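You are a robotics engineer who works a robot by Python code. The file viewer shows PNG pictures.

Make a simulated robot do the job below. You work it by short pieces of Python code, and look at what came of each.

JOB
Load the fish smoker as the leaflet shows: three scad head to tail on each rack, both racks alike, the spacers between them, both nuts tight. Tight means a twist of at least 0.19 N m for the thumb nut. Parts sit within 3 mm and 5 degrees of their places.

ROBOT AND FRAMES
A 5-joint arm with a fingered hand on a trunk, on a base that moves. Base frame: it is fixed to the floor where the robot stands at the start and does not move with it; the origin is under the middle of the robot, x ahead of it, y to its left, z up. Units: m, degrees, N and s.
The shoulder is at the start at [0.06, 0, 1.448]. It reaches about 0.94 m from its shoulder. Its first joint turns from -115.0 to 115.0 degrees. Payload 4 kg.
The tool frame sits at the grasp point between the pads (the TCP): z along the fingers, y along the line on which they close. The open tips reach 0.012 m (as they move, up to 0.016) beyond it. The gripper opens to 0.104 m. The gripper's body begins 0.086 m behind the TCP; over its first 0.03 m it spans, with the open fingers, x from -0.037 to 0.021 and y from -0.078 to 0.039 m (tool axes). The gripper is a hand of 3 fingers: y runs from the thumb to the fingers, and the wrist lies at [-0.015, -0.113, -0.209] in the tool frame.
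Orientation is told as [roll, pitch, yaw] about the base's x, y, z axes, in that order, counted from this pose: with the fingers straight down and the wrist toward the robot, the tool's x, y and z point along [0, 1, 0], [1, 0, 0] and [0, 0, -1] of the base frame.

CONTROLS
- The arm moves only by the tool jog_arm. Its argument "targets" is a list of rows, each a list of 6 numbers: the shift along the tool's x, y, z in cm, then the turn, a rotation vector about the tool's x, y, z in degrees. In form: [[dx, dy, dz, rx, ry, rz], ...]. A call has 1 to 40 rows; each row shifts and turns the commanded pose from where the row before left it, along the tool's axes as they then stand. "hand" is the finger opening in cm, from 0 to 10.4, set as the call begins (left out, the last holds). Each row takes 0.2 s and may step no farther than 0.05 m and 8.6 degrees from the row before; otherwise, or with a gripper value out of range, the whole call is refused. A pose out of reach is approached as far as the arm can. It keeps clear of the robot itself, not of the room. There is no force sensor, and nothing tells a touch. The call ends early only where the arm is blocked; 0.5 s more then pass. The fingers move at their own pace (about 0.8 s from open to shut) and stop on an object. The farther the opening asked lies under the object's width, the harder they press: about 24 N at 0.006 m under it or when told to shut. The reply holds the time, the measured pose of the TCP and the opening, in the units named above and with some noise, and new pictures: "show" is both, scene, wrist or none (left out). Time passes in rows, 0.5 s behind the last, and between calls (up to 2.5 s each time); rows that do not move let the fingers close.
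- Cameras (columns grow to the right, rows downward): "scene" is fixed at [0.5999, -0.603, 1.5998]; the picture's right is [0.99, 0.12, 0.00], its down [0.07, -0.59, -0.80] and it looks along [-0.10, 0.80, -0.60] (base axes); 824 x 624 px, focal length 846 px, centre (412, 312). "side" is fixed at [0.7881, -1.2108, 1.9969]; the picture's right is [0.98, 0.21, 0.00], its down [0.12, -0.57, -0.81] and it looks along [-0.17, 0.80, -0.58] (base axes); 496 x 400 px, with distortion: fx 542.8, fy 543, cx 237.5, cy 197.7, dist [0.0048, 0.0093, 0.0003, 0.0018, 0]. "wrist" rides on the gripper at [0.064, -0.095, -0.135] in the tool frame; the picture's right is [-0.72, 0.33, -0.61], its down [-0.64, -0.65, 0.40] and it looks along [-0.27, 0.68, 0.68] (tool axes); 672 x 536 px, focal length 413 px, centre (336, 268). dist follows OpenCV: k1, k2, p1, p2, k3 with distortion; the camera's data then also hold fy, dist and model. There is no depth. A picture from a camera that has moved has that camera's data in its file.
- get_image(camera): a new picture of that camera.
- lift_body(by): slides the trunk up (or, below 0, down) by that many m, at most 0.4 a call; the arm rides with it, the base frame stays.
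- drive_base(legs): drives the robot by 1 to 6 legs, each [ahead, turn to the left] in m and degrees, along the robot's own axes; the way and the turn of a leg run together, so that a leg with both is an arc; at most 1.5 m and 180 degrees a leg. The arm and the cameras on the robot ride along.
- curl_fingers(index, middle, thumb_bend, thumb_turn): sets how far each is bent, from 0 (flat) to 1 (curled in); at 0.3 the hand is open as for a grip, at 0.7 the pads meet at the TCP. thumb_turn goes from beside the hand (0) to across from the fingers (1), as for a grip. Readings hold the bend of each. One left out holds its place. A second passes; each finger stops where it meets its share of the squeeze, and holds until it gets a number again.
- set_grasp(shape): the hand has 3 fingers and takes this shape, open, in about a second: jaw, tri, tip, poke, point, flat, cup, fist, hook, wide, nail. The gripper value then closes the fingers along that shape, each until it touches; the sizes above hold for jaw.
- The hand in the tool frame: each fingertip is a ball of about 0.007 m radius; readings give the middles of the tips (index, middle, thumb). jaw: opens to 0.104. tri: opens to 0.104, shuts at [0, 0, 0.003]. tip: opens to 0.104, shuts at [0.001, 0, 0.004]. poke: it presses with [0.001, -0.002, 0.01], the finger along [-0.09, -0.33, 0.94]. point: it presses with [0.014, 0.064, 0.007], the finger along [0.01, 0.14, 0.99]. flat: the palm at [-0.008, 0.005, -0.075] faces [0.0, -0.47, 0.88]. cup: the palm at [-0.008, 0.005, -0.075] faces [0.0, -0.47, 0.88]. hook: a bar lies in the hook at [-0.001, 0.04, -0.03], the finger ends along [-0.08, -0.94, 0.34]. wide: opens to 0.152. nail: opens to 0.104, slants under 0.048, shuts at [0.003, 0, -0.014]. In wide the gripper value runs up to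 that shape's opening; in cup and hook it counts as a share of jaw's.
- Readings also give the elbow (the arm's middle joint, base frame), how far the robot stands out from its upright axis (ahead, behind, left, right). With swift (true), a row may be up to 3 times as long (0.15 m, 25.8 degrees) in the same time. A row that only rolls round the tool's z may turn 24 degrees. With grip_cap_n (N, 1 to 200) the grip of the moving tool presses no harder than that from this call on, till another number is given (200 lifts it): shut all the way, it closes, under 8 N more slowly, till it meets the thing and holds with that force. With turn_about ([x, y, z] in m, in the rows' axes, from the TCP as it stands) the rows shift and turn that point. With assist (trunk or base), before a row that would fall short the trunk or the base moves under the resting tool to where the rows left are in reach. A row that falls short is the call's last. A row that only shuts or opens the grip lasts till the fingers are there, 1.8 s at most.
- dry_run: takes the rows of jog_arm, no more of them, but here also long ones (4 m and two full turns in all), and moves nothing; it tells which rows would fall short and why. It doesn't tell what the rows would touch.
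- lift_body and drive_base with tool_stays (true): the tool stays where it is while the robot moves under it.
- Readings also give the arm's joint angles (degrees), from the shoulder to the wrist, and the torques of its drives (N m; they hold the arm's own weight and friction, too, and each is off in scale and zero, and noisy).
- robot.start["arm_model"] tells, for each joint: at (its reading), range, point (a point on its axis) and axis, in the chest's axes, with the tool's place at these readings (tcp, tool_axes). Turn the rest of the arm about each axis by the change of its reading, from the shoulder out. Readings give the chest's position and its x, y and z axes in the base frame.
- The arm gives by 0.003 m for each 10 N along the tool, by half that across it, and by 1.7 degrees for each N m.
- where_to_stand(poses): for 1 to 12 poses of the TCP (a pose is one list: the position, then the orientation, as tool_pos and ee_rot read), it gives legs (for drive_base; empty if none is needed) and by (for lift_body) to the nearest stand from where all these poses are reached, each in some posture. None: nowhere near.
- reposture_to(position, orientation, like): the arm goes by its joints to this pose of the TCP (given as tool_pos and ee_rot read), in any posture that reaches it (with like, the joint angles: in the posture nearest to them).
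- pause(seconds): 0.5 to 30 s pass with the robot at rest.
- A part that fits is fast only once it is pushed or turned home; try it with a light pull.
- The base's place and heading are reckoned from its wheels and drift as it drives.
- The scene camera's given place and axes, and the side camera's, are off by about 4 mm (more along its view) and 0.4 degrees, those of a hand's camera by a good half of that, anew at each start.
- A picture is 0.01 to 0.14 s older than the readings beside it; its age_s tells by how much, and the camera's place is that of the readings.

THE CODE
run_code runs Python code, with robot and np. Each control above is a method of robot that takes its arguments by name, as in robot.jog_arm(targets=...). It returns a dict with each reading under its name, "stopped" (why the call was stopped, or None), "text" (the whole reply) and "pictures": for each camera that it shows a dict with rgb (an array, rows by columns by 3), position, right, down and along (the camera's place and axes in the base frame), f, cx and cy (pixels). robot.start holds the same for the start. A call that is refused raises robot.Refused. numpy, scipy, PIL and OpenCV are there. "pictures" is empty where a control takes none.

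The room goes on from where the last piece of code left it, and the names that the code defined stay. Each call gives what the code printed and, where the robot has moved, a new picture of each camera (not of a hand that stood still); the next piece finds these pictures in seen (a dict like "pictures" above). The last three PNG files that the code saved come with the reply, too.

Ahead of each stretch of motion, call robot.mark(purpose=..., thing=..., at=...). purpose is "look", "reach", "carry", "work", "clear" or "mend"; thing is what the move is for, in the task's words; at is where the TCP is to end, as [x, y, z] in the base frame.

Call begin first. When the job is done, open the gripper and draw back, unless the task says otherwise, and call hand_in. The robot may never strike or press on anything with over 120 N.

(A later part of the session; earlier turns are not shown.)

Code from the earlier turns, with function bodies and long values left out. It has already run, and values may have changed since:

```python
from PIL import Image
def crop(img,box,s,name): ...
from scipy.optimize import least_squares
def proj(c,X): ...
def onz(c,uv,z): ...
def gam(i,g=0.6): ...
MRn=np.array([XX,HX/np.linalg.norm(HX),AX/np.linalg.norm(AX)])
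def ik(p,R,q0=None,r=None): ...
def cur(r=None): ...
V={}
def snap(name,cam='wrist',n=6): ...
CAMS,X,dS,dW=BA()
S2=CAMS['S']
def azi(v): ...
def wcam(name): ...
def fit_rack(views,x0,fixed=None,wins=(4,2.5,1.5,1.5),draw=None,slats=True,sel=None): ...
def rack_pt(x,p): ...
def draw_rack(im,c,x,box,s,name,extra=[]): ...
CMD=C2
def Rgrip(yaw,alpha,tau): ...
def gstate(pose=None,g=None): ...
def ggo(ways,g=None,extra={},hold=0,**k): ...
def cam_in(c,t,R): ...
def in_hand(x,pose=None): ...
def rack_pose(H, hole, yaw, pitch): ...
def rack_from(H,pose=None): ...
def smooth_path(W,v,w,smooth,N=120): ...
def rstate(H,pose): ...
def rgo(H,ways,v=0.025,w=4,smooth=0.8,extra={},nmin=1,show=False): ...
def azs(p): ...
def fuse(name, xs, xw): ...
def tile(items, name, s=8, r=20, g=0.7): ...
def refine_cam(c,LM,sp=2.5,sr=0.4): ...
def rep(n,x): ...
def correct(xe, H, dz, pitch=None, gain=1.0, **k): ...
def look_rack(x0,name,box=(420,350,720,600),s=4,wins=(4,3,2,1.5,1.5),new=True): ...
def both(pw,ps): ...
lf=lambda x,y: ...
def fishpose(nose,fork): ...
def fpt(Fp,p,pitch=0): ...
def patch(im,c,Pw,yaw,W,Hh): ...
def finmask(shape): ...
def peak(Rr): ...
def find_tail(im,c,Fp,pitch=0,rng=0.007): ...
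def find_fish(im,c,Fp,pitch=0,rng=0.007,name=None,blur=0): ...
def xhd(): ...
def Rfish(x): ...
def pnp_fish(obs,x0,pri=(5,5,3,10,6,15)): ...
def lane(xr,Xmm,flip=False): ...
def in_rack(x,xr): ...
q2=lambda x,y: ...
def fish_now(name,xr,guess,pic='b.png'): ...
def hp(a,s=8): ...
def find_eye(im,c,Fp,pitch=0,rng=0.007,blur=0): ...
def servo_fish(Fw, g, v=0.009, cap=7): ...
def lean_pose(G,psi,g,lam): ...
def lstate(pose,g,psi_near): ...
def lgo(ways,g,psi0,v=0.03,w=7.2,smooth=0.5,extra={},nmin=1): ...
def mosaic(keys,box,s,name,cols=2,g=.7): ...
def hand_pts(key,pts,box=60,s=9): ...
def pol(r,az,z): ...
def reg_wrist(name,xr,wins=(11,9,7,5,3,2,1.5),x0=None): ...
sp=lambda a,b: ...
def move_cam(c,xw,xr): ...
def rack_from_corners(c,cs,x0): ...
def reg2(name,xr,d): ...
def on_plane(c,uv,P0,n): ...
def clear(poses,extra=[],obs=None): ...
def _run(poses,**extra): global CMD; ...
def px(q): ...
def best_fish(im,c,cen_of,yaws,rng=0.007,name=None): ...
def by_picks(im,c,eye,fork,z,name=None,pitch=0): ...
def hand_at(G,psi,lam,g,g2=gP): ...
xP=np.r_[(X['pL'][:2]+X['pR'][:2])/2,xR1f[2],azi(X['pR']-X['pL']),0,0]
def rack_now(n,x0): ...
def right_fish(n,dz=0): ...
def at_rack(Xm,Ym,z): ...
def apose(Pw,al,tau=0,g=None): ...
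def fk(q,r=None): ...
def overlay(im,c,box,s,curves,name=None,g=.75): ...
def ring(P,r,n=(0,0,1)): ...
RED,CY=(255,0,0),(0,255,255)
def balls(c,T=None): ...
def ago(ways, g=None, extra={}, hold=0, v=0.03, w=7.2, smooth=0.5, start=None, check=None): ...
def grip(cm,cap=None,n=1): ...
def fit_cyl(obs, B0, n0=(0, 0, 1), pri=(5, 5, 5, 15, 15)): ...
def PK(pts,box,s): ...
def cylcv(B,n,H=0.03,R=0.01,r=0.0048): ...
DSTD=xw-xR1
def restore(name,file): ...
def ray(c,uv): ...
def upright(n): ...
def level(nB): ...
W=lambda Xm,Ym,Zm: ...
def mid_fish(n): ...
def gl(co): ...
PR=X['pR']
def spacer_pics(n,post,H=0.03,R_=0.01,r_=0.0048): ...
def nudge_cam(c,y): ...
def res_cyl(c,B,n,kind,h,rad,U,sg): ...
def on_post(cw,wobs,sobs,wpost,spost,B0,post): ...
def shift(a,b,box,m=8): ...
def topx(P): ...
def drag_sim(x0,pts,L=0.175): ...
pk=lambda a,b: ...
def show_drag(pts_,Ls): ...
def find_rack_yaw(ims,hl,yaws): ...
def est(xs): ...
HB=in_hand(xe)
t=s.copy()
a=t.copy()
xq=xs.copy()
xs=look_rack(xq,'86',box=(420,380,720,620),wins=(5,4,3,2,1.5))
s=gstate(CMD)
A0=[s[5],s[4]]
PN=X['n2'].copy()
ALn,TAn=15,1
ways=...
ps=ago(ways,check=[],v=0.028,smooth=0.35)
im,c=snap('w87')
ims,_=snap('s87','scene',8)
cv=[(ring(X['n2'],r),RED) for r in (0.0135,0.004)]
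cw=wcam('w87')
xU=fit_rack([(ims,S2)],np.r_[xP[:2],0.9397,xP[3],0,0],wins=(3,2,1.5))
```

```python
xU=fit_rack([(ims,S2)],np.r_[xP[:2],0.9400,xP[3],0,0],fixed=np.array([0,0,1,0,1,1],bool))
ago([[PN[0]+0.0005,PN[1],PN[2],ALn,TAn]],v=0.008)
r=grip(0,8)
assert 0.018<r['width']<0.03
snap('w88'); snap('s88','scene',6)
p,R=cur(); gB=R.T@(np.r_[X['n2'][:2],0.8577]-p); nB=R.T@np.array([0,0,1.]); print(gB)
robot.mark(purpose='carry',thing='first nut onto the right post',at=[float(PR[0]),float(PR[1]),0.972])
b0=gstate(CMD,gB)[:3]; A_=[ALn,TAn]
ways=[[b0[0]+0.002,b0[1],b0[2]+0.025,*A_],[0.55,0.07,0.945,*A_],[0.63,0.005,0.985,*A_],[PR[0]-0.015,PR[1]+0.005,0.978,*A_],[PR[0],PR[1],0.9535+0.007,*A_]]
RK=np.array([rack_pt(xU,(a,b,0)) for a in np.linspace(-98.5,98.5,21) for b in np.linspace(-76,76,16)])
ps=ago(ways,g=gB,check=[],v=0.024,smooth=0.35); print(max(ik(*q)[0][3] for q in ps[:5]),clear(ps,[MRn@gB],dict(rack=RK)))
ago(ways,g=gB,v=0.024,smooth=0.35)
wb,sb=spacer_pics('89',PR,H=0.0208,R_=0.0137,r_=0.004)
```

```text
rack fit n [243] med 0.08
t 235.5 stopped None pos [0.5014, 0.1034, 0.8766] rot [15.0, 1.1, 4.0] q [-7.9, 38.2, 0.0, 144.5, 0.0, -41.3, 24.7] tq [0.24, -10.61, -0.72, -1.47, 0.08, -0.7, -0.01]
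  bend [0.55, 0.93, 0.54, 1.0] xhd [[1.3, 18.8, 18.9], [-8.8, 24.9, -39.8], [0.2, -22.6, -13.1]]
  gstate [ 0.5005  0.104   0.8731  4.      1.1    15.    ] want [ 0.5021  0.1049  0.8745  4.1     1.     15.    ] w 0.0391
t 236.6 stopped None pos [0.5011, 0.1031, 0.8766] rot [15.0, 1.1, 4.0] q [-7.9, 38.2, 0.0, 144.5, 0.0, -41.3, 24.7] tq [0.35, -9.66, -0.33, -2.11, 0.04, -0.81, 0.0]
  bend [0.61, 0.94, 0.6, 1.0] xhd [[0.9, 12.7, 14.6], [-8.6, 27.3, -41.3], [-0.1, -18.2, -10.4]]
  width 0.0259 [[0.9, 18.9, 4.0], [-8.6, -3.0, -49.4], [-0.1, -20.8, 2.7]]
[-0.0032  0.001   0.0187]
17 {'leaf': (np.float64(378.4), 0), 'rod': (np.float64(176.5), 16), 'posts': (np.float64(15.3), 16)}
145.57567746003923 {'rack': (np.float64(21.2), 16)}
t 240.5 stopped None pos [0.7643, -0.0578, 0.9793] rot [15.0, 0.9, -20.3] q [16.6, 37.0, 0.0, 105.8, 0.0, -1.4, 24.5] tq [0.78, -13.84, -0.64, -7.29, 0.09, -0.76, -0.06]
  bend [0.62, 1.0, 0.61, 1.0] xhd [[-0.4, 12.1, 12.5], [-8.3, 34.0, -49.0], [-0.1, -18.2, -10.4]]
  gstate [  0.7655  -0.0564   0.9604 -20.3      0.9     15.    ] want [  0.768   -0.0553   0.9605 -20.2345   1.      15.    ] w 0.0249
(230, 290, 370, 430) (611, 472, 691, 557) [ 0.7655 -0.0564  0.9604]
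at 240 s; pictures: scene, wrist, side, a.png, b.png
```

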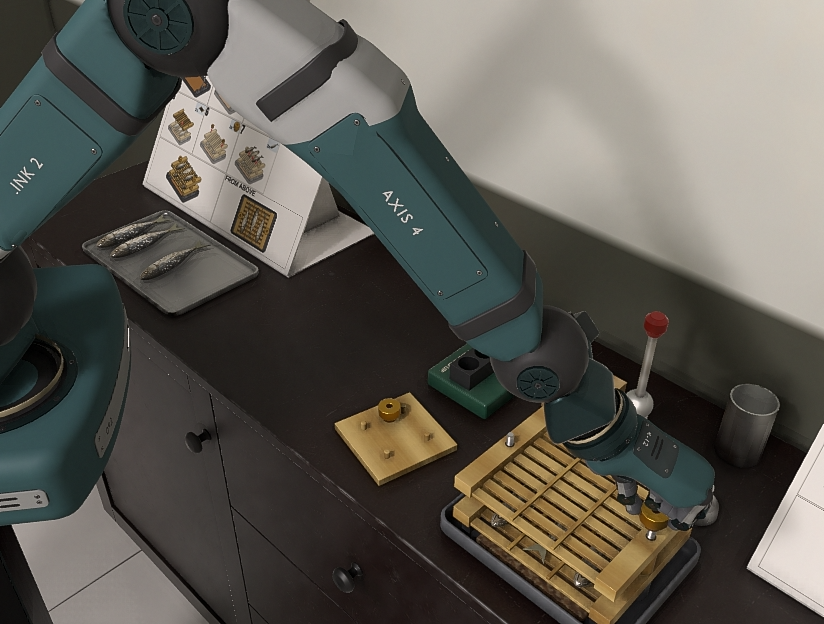

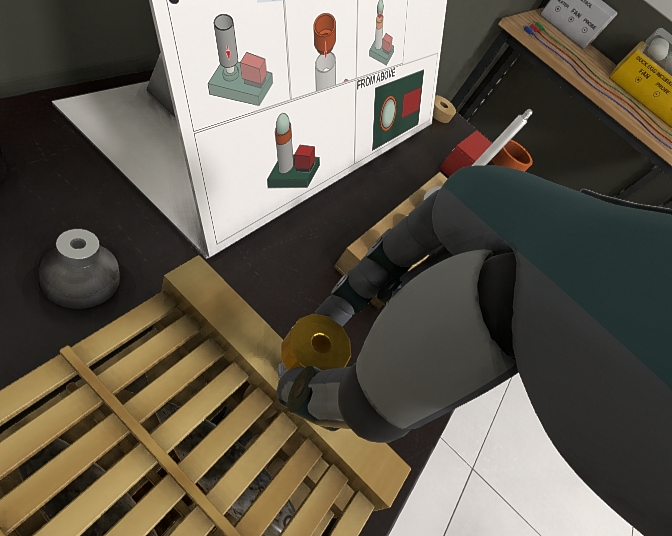

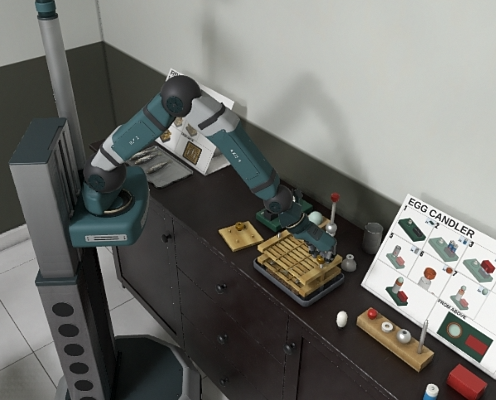

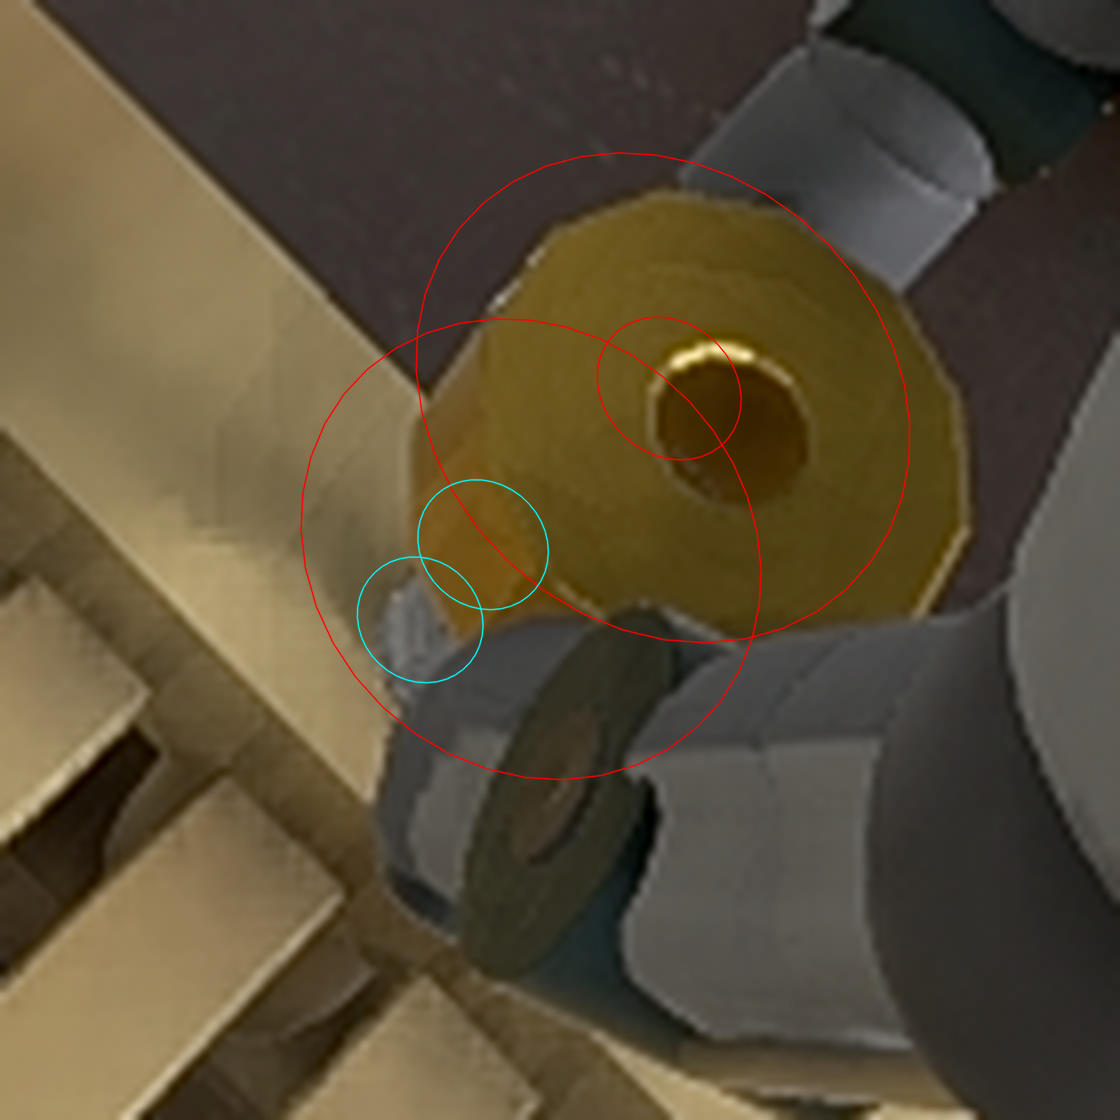

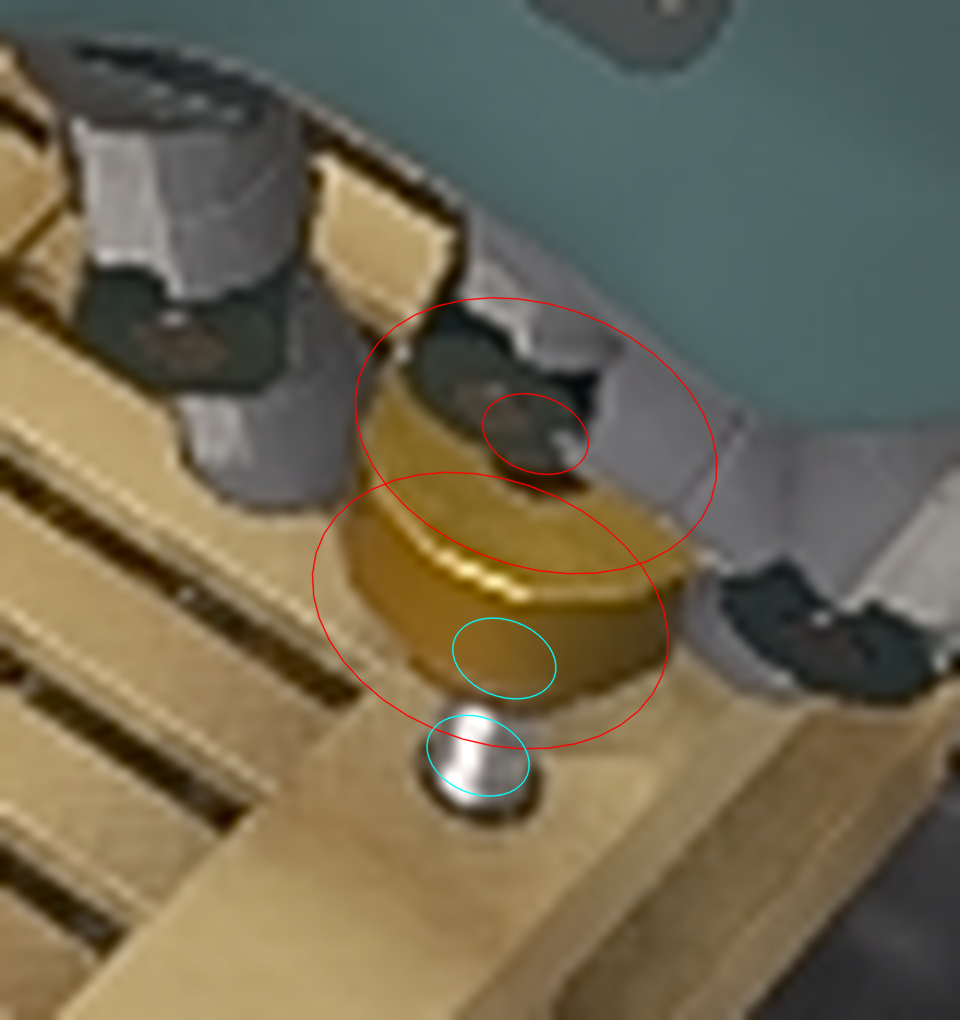

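```python
c70=wcam('w70'); b70=(200,250,390,450)
top=PK([(308,33),(378,34),(440,67),(482,126),(493,195),(466,255),(408,294),(335,290),(270,262),(228,210),(221,140),(250,72)],b70,5)
Pt=np.array([onz(c70,uv,0.8785) for uv in top]); cen=Pt.mean(0); print(cen.round(4),(np.linalg.norm(Pt-cen,axis=1)*1000).round(1),[round(azi(q-cen)%30,1) for q in Pt])
def nutcv(B,n,ph,Rr=0.0141,H=0.0208,Hh=0.011,rh=0.009):
    n=np.asarray(n,float); a=np.array([1,0,0.])-n*n[0]; a/=np.linalg.norm(a); b=np.cross(n,a)
    pg=lambda h:[B+n*h+Rr*(a*np.cos(t)+b*np.sin(t)) for t in np.radians(ph+30*np.arange(12))]
    return [(pg(H),RED),(pg(H-Hh),RED),(ring(B+n*H,0.004,n),RED),(ring(B,rh,n),(0,255,0))]
ph=np.median([azi(q-cen)%30 for q in Pt]); B1=np.r_[cen[:2],0.8577]
a=overlay(V['w70'][0],c70,(228,246,308,326),9,nutcv(B1,(0,0,1),ph))
B1s=np.r_[X['n1'][:2],0.8577]
b=overlay(V['s89'][0],S2,(370,390,410,430),18,nutcv(B1s,(0,0,1),ph),g=.6)
Image.fromarray(np.hstack([a,b])).save('a.png')
# far, flat views of the nuts
for k in V:
    if k[0]=='w' and k[1:].isdigit():
        c_=wcam(k); d=X['n1']-c_['position']; uv=proj(c_,X['n1']); el=np.degrees(np.arcsin(-d[2]/np.linalg.norm(d)))
        if d@c_['along']>0 and 10<uv[0]<660 and 10<uv[1]<526 and el<50: print(k,uv.round(),round(np.linalg.norm(d),3),round(el))
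```

```text
[0.4821 0.1563 0.8785] [14.3 14.4 14.4 14.  14.  13.8 13.9 13.4 14.  14.1 13.5 13.7] [np.float64(3.9), np.float64(4.7), np.float64(6.2), np.float64(6.0), np.float64(5.2), np.float64(4.8), np.float64(3.3), np.float64(2.8), np.float64(4.9), np.float64(9.0), np.float64(9.4), np.float64(5.4)]
w5 [431. 504.] 0.218 46
w6 [431. 503.] 0.219 46
w7 [436. 523.] 0.208 44
w8 [437. 518.] 0.21 44
w9 [418. 496.] 0.221 47
w14 [570. 294.] 0.241 45
w15 [576. 210.] 0.217 37
w16 [618. 397.] 0.22 41
w18 [584. 456.] 0.233 43
w44 [617. 362.] 0.365 31
w45 [624. 386.] 0.361 30
w46 [624. 386.] 0.36 29
w58 [638. 490.] 0.409 26
w59 [638. 490.] 0.409 26
at 240 s; pictures: a.png
```

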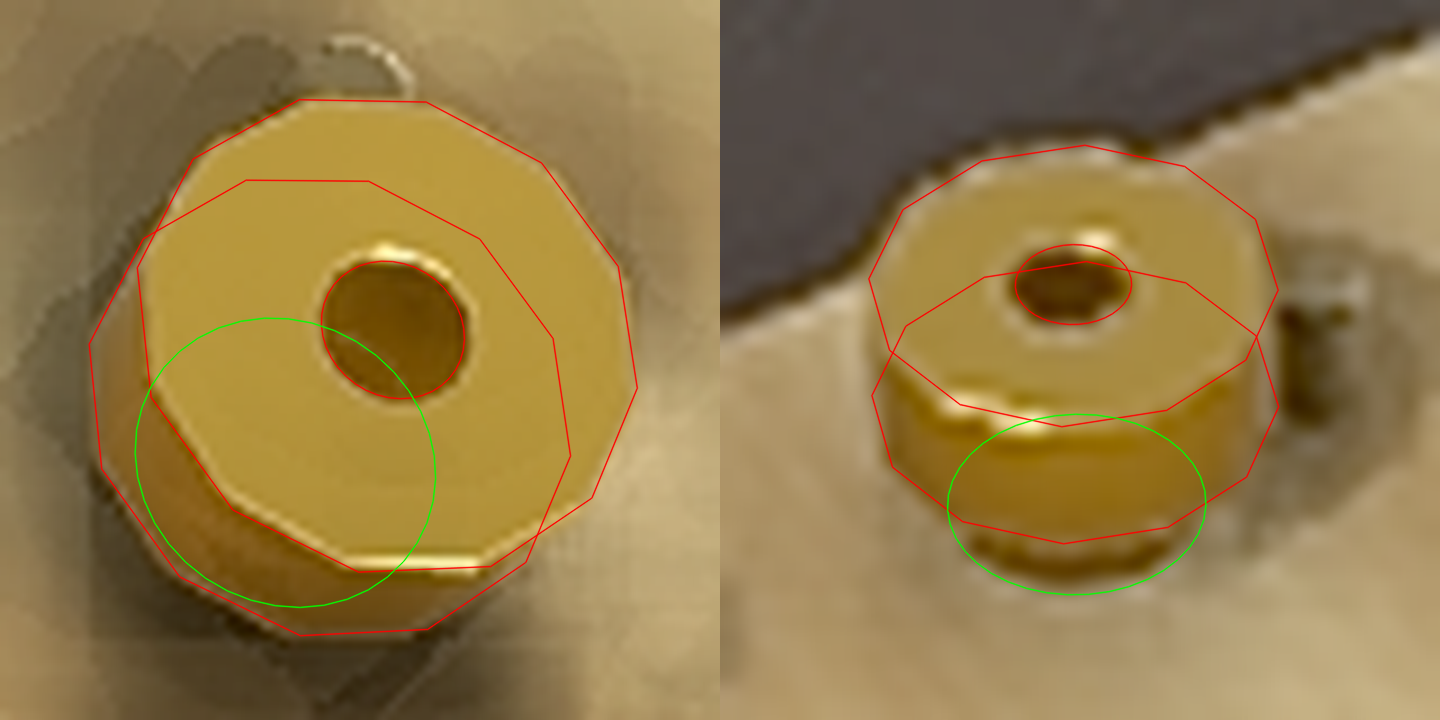

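```python
import inspect
print(list(V.keys())[-10:])
print(CMD)
print(gstate(CMD,gB), nB, A_)
```

```text
['s85', 'w85', 's86', 'w86', 'w87', 's87', 'w88', 's88', 'w89', 's89']
(array([ 0.7668, -0.0568,  0.9794]), array([[ 0.3383,  0.9381,  0.0737],
       [ 0.9048, -0.3458,  0.2487],
       [ 0.2588, -0.0175, -0.9658]]))
[  0.768   -0.0553   0.9605 -20.2345   1.      15.    ] [ 0.2588 -0.0192 -0.9657] [15, 1]
at 240 s; pictures: none, as the robot has not moved
```

```python
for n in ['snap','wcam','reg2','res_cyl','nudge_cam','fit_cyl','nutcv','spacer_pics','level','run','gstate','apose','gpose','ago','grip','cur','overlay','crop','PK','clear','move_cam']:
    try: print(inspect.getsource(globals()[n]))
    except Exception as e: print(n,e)
crop(V['w89'],(230,290,370,430),8,'a.png') if isinstance(V['w89'],np.ndarray) else print(type(V['w89']))
```

```text
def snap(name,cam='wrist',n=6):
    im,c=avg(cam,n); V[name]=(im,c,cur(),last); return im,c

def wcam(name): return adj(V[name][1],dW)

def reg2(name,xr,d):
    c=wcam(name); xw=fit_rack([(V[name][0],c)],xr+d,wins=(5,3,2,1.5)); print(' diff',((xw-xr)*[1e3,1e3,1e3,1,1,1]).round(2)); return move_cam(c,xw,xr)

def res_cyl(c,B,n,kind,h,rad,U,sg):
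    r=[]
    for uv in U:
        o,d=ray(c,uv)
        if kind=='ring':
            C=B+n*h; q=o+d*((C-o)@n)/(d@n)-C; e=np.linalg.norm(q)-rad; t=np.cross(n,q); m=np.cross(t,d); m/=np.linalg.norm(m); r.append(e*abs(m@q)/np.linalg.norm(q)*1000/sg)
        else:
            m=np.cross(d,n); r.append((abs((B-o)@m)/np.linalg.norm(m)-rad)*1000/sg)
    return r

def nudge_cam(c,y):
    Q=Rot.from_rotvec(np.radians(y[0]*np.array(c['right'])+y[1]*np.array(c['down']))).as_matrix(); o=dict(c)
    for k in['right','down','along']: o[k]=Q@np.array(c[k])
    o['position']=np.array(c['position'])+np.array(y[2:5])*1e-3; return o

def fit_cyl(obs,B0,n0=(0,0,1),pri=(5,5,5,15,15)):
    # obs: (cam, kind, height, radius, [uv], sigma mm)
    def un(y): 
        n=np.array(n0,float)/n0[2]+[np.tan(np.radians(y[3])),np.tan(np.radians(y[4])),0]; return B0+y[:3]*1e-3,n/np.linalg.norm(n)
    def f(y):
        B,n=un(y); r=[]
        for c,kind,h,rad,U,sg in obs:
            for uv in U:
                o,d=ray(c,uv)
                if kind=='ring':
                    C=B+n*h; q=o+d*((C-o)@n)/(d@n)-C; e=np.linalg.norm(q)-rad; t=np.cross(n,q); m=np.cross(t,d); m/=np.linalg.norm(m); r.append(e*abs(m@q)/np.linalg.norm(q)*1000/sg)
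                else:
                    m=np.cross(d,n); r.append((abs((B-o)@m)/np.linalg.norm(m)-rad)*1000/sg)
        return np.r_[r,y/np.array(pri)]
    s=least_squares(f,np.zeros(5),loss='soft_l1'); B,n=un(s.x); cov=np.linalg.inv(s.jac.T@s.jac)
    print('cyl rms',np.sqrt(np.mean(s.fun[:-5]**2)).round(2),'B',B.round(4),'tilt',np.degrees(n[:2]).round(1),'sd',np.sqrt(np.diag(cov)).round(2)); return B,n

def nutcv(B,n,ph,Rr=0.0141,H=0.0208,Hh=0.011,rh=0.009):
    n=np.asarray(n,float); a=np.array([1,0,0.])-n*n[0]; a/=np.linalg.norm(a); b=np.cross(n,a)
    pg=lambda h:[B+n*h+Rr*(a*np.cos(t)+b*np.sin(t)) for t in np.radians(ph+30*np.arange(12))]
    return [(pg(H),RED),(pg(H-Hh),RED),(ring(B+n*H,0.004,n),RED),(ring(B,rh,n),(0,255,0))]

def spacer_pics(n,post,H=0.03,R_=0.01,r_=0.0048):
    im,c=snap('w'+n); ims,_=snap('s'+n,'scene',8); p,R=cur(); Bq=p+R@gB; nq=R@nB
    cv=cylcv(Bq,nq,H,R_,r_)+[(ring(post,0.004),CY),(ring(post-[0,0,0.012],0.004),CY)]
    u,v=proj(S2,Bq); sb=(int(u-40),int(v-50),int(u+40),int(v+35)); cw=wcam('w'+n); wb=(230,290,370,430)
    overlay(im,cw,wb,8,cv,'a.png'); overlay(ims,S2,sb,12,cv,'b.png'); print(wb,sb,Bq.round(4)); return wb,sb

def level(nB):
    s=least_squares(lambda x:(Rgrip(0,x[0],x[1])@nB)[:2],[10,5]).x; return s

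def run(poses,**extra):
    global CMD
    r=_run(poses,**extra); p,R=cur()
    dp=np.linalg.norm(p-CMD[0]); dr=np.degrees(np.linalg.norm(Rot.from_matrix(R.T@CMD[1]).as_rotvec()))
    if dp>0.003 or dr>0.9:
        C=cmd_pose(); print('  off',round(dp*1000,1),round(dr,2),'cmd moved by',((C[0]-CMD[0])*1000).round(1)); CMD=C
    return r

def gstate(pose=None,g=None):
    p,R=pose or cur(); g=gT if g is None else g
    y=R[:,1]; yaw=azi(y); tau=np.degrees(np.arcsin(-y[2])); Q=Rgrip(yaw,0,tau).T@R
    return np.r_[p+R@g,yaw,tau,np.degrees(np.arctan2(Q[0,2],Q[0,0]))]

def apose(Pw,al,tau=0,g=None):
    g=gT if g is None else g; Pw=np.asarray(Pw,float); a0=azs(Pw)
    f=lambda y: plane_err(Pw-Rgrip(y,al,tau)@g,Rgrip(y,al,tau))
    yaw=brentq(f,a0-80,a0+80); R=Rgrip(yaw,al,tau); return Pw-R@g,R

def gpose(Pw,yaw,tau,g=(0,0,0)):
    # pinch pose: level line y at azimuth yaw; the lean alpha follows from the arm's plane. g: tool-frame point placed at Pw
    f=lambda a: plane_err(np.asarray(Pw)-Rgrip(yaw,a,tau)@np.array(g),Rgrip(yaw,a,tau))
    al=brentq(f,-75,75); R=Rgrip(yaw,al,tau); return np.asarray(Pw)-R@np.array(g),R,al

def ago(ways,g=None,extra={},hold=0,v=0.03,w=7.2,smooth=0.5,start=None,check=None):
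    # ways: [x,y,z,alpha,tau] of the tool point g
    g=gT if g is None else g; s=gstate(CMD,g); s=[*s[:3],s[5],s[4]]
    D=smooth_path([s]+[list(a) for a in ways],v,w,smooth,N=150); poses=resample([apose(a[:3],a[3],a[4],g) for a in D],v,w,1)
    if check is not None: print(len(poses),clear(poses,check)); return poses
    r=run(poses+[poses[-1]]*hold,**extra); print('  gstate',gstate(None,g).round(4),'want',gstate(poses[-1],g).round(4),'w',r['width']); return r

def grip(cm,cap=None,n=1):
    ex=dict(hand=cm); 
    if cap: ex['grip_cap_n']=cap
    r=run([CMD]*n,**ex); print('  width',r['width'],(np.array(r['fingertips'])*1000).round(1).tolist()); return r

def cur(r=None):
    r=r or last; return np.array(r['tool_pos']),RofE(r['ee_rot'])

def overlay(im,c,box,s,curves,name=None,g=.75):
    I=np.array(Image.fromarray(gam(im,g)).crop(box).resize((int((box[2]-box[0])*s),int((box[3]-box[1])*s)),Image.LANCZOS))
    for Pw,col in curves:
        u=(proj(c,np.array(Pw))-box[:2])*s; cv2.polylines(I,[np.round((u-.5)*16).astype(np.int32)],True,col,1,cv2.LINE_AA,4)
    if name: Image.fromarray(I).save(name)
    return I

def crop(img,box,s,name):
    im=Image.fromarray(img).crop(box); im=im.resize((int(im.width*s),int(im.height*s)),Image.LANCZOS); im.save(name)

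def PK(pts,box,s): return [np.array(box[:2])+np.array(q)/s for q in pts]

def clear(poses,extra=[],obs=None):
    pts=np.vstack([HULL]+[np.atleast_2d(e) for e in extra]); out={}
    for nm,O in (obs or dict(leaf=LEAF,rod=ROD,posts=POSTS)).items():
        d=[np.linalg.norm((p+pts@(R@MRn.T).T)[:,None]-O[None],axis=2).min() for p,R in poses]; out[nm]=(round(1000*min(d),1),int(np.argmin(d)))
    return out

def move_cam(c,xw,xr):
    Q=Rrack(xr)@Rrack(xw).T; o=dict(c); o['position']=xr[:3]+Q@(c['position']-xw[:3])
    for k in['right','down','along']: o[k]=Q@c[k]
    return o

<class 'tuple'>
at 240 s; pictures: none, as the robot has not moved
```

```python
wb=(230,290,370,430); sb=(611,472,691,557)
crop(gam(V['w89'][0],0.7),wb,8,'a.png'); crop(gam(V['s89'][0],0.7),sb,12,'b.png'); Image.fromarray(V['w89'][0]).resize((1344,1072),Image.LANCZOS).save('c.png')
```

```text
at 240 s; pictures: a.png, b.png, c.png
```

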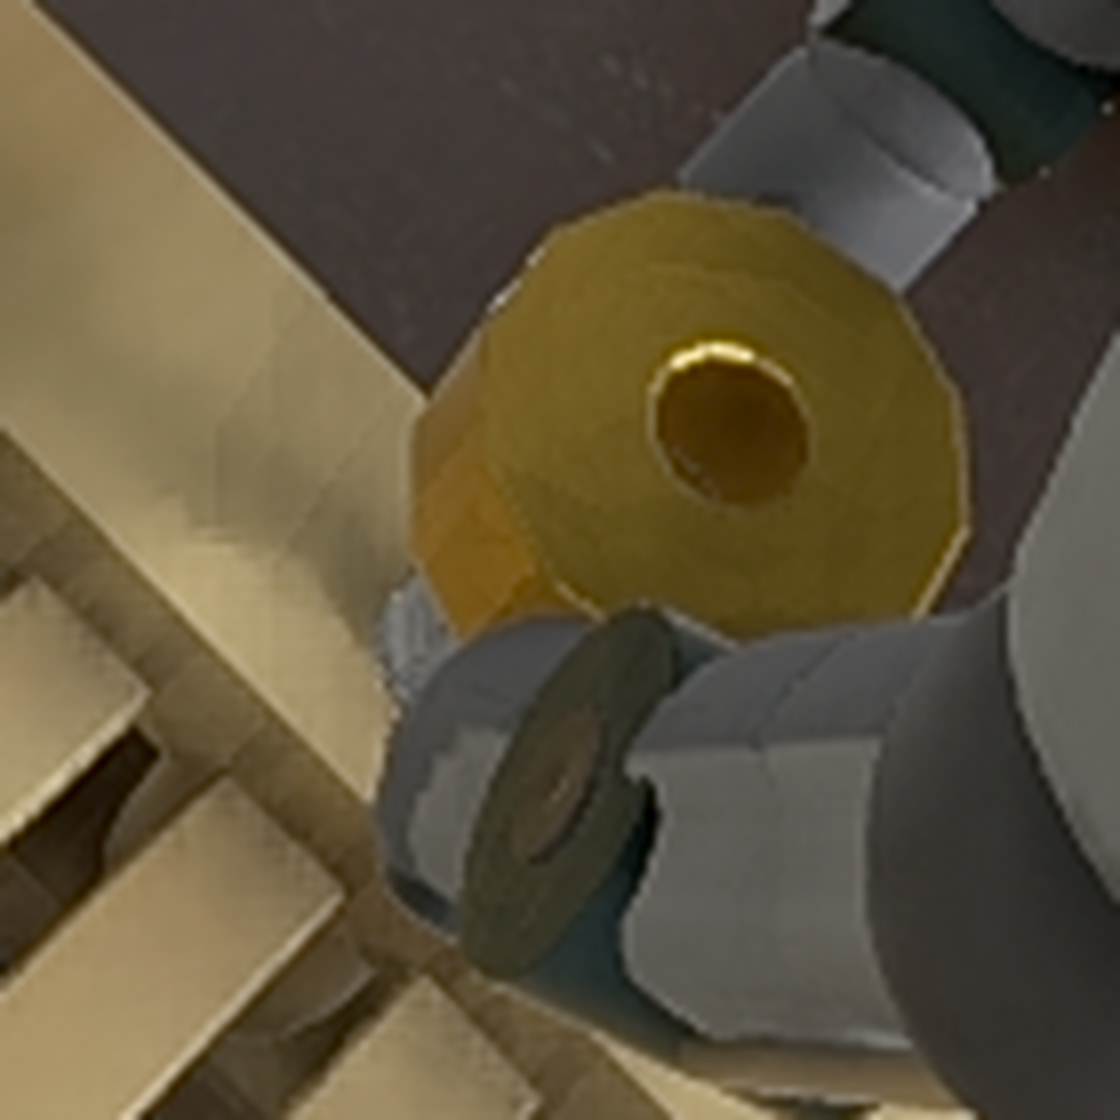

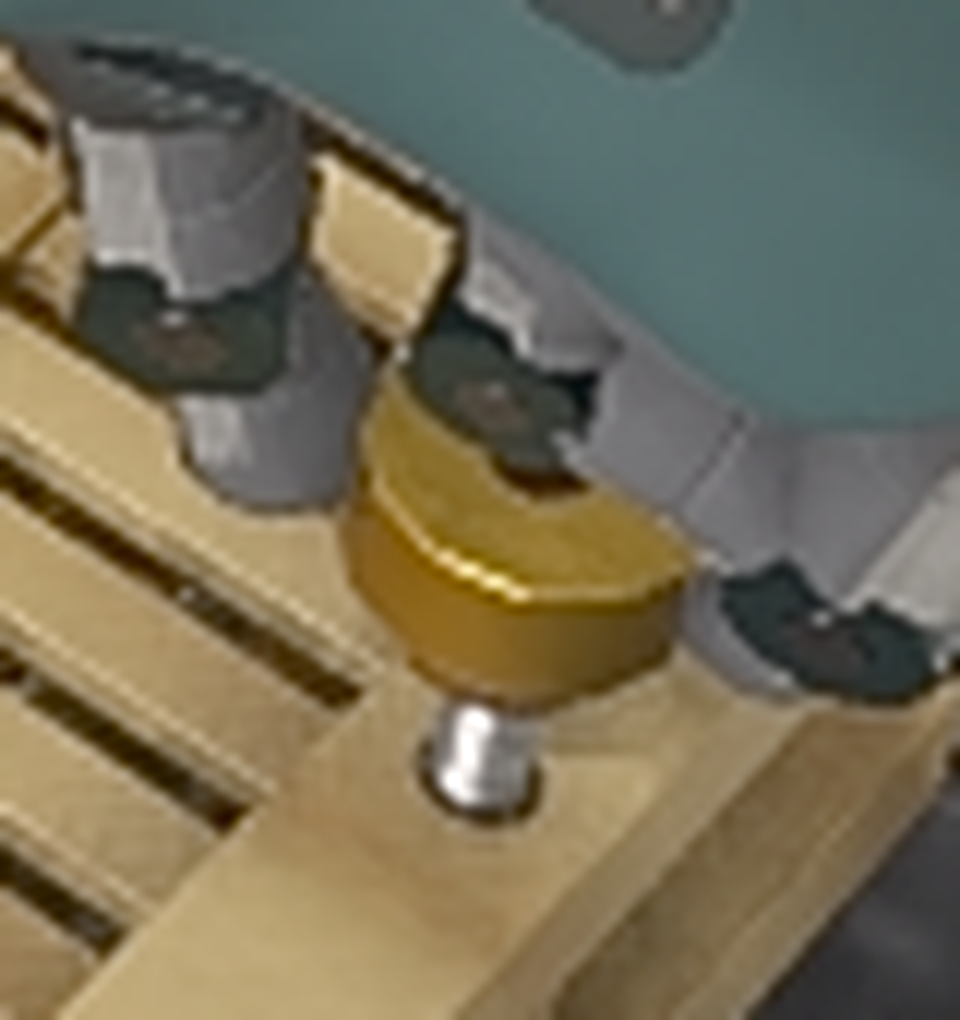

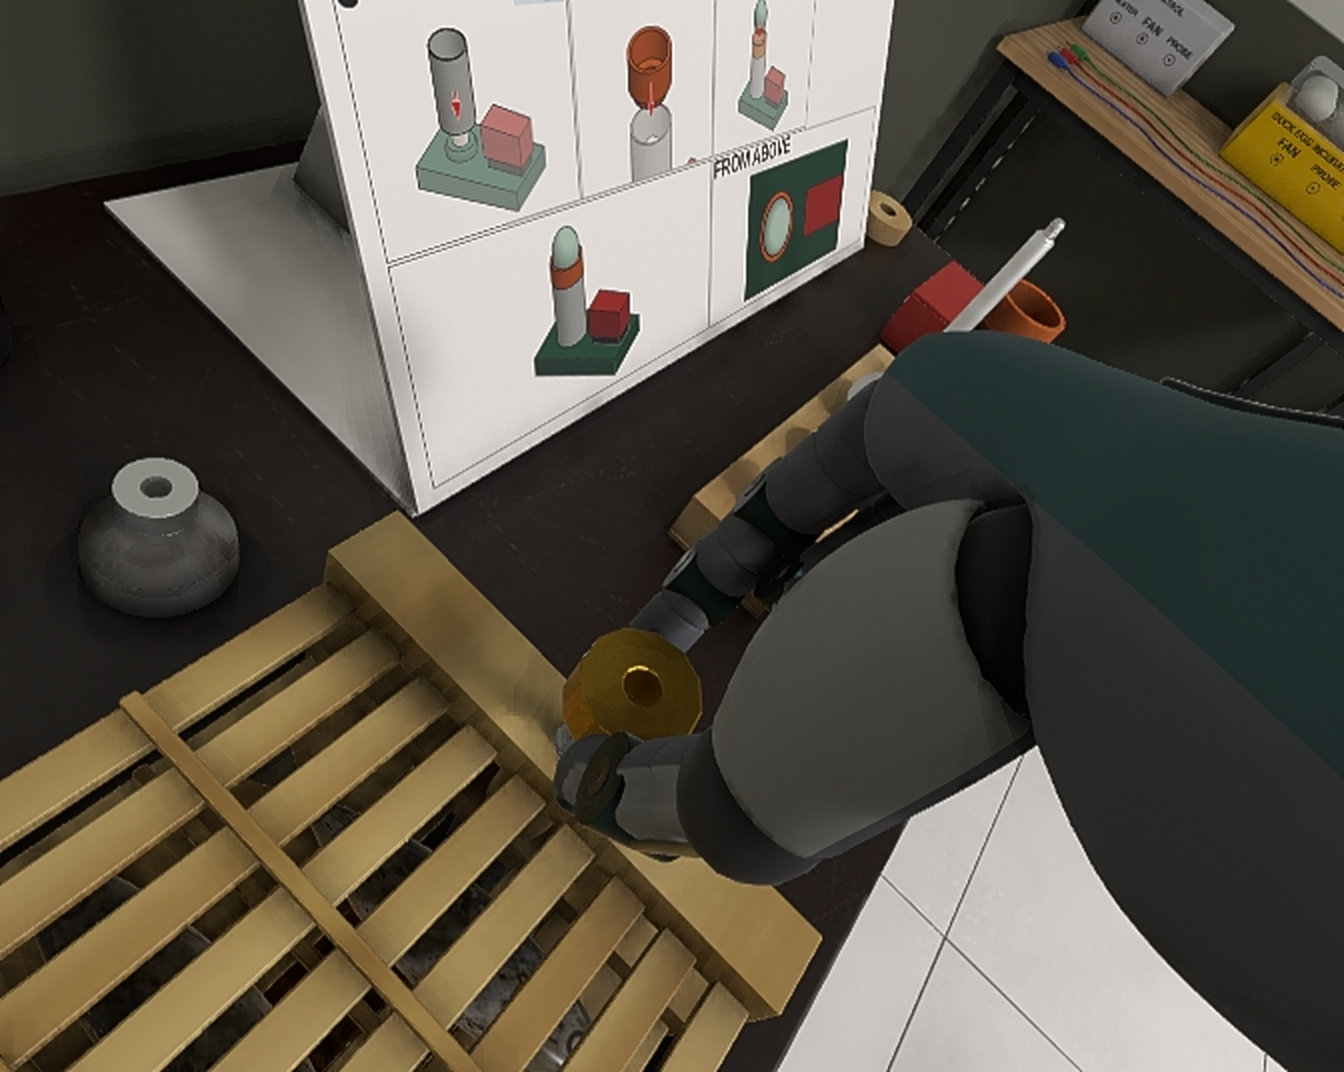

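```python
cw=reg2('w89',xU,DSTD)
Hn=0.0208; Hh=0.011
p,R=V['w89'][2]; B0=p+R@gB
wobs=[('ring',Hn,0.0141,PK([(487,322),(555,232),(668,188),(785,207),(900,290),(960,400),(968,530),(540,565),(486,455)],wb,8),0.3),
      ('ring',Hn-Hh,0.0141,PK([(412,430),(412,555),(460,640)],wb,8),0.4),
      ('ring',Hn,0.004,PK([(652,410),(720,345),(808,430),(745,505)],wb,8),0.4)]
sobs=[('ring',Hn,0.014,PK([(365,450),(378,492),(440,553),(520,598),(610,600),(680,585),(697,555)],sb,12),0.5),
      ('ring',Hn-Hh,0.014,PK([(342,535),(360,595),(420,662),(500,700),(580,700),(670,655)],sb,12),0.5)]
post=np.array([PR[0],PR[1],0.9535])
B,n,c1,c2=on_post(cw,wobs,sobs,PK([(378,630)],wb,8)[:0],PK([(437,765),(530,772),(445,715),(538,722)],sb,12),B0,post)
cv=nutcv(B,n,0)+[(ring(post,0.004),CY),(ring(post-[0,0,0.0135],0.004),CY)]
overlay(V['w89'][0],c1,wb,8,cv,'a.png'); overlay(V['s89'][0],c2,sb,12,cv,'b.png'); print(B,B0)
```

```text
rack fit n [85] med 0.11
 diff [-2.66 -2.68  1.99  0.35  0.42  0.38]
rms 0.93 bottom - post top [-2.14 -2.49  5.28] tilt [ 0.2 -0.1] sd [0.84 1.72 1.81 1.58 1.46] nuis [-0.05  0.05 -0.12 -0.51 -0.51 -0.02 -1.07]
[ 0.7658 -0.0578  0.9588] [ 0.7655 -0.0564  0.9604]
at 240 s; pictures: a.png, b.png
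```

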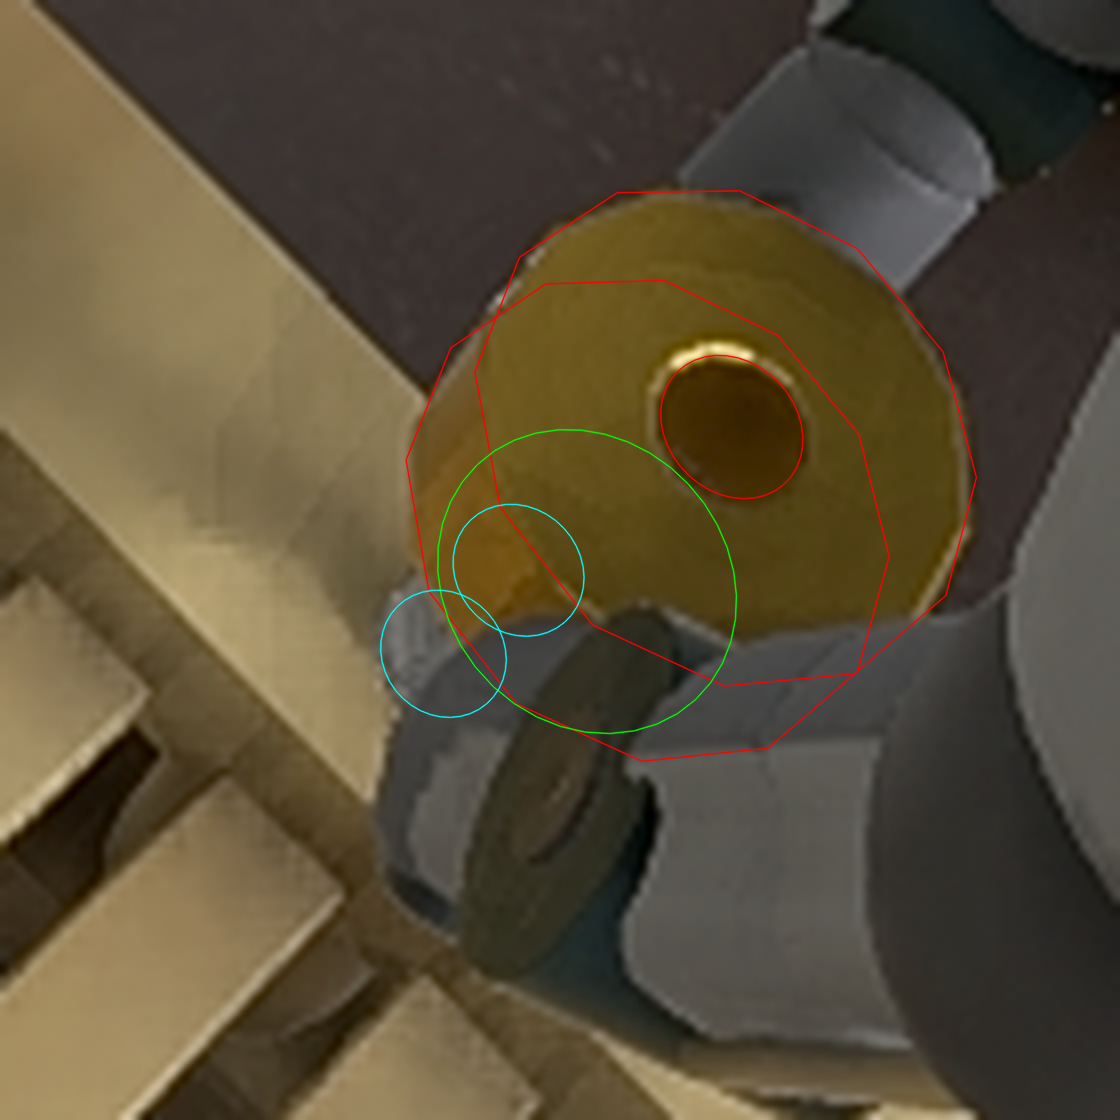

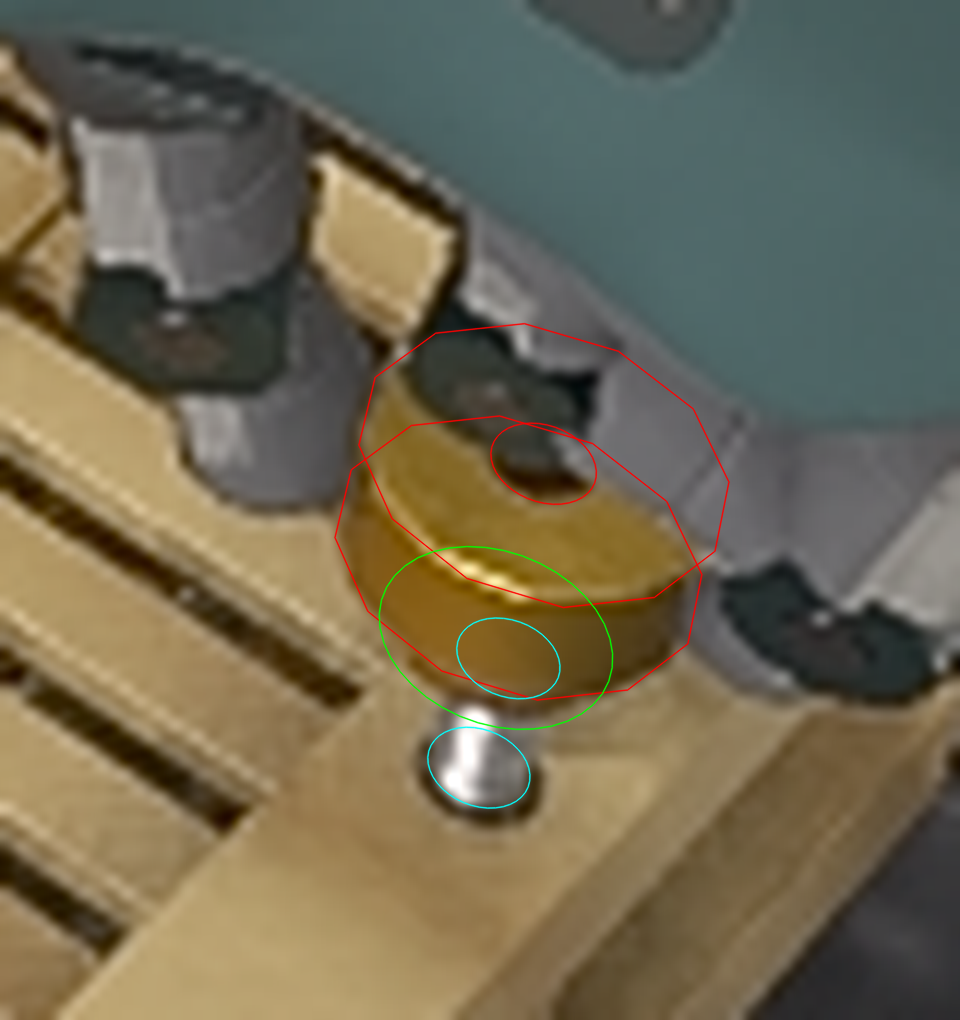

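```python
def on_post2(cw,wobs,sobs,wpost,spost,B0,post,pc=0.6):
    Z=np.array([0,0,1.])
    def un(y):
        n=Z+[np.tan(np.radians(y[3])),np.tan(np.radians(y[4])),0]; return B0+y[:3]*1e-3,n/np.linalg.norm(n),nudge_cam(cw,y[5:10]),nudge_cam(S2,[0,y[10],0,0,0])
    def f(y):
        B,n,c1,c2=un(y); r=[]
        for c_,O,Pp in((c1,wobs,wpost),(c2,sobs,spost)):
            for kind,h,rad,U,sg in O: r+=res_cyl(c_,B,n,kind,h,rad*(1+y[11]*0.01),U,sg)
            r+=res_cyl(c_,post,Z,'side',0,0.004,Pp,0.3)
        return np.r_[r,y/np.array([6,6,6,5,5,0.15,0.15,pc,pc,pc,0.03,2])]
    s=least_squares(f,np.zeros(12),loss='soft_l1'); B,n,c1,c2=un(s.x); cov=np.linalg.inv(s.jac.T@s.jac)
    print('rms',np.sqrt(np.mean(s.fun[:-12]**2)).round(2),'bottom - post top',((B-post)*1000).round(2),'tilt',np.degrees(n[:2]).round(1),'sd',np.sqrt(np.diag(cov))[:5].round(2),'nuis',s.x[5:].round(2)); print(s.fun[:-12].round(1)); return B,n,c1,c2
sobs=[('ring',Hn,0.0138,PK([(365,450),(378,492),(440,553),(520,598),(610,600),(680,585)],sb,12),0.5),
      ('ring',Hn-Hh,0.0138,PK([(342,535),(360,595),(420,662),(500,700),(580,700),(670,655)],sb,12),0.5)]
wobs[2]=('ring',Hn,0.0044,wobs[2][3],0.4)
B,n,c1,c2=on_post2(cw,wobs,sobs,PK([(390,603),(412,580)],wb,8),PK([(437,765),(530,772),(445,715),(538,722)],sb,12),B0,post)
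# the post against the rack frame
print(rack_pt(xU,[0.087,0,0]) if False else '', in_rack(xU,post) if False else '')
print(xU,xP)
```

```text
rms 0.8 bottom - post top [-2.3  -2.89  5.33] tilt [0.6 0. ] sd [0.58 0.53 0.51 1.42 1.32] nuis [-0.09  0.1  -0.32 -0.56 -0.03 -0.02 -0.75]
[ 0.  -0.8 -0.2  0.2  0.4 -0.1 -0.1 -0.2 -0.2  0.3  0.8  0.   0.3  0.5 -0.   0.1  0.4  0.  -0.   0.1 -0.8  0.  -0.9  0.3 -0.4 -0.1  0.7  1.1  0.1 -0.5 -2.9
 -0.6 -1.6 -2. ]
 
[  0.6993  -0.0023   0.94   -37.5401  -0.0011   0.0053] [  0.6988  -0.0022   0.8943 -37.5109   0.       0.    ]
at 240 s; pictures: none, as the robot has not moved
```

```python
Bn89=B.copy(); nn89=n.copy(); c1_89=c1
# in-hand pose of the nut as the hand camera sees it
def to_cam(c,Pw): return np.array([np.array(c[k])@(Pw-c['position']) for k in['right','down','along']])
def from_cam(c,q): return c['position']+q[0]*np.array(c['right'])+q[1]*np.array(c['down'])+q[2]*np.array(c['along'])
qB=to_cam(c1,B)
s=gstate(CMD,gB); tgt=s[:3]+[0.0023,0.0027,-0.003]
robot.mark(purpose='carry',thing='thumb nut onto the right post',at=list(map(float,apose(tgt,15,1,gB)[0])))
r=ago([[*tgt,15,1]],g=gB,v=0.003,hold=1)
def nutlook(nm,post,ph=0):
    im,c=snap('w'+nm); ims,_=snap('s'+nm,'scene',8); cw=reg2('w'+nm,xU,np.array([-0.0026,-0.0026,0.002,0.35,0.4,0.38]))
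    return cw
cw=nutlook('90',post)
qB0=to_cam(reg2('w89',xU,DSTD),Bn89)
B=from_cam(cw,qB0); print((B-post)*1000, shift(V['w89'][0],V['w90'][0],(295,315,350,365)))
cv=nutcv(B,n,15,rh=0.008)+[(ring(post,0.004),CY),(ring(post-[0,0,0.0135],0.004),CY)]
overlay(V['w90'][0],cw,wb,8,cv,'a.png'); overlay(V['s90'][0],S2,sb,12,cv,'b.png')
```

```text
t 241.3 stopped None pos [0.7682, -0.056, 0.9757] rot [15.1, 1.1, -20.1] q [16.3, 37.8, 0.0, 105.0, 0.0, -1.3, 24.7] tq [0.46, -14.17, -0.33, -7.14, 0.06, -0.82, 0.03]
  bend [0.62, 1.0, 0.61, 1.0] xhd [[-0.4, 12.1, 12.5], [-8.3, 34.0, -49.0], [-0.1, -18.2, -10.4]]
  gstate [  0.7694  -0.0545   0.9568 -20.1      1.1     15.1   ] want [  0.7703  -0.0526   0.9575 -19.978    1.      15.    ] w 0.0249
rack fit n [83] med 0.08
 diff [-1.62 -2.65  1.12  0.46  0.35  0.44]
rack fit n [85] med 0.11
 diff [-2.66 -2.68  1.99  0.35  0.42  0.38]
[ 0.7304 -0.2219  1.8481] (array([-0.0192, -0.0103], dtype=float32), 0.9965546131134033)
at 241 s; pictures: scene, wrist, side, a.png, b.png
```

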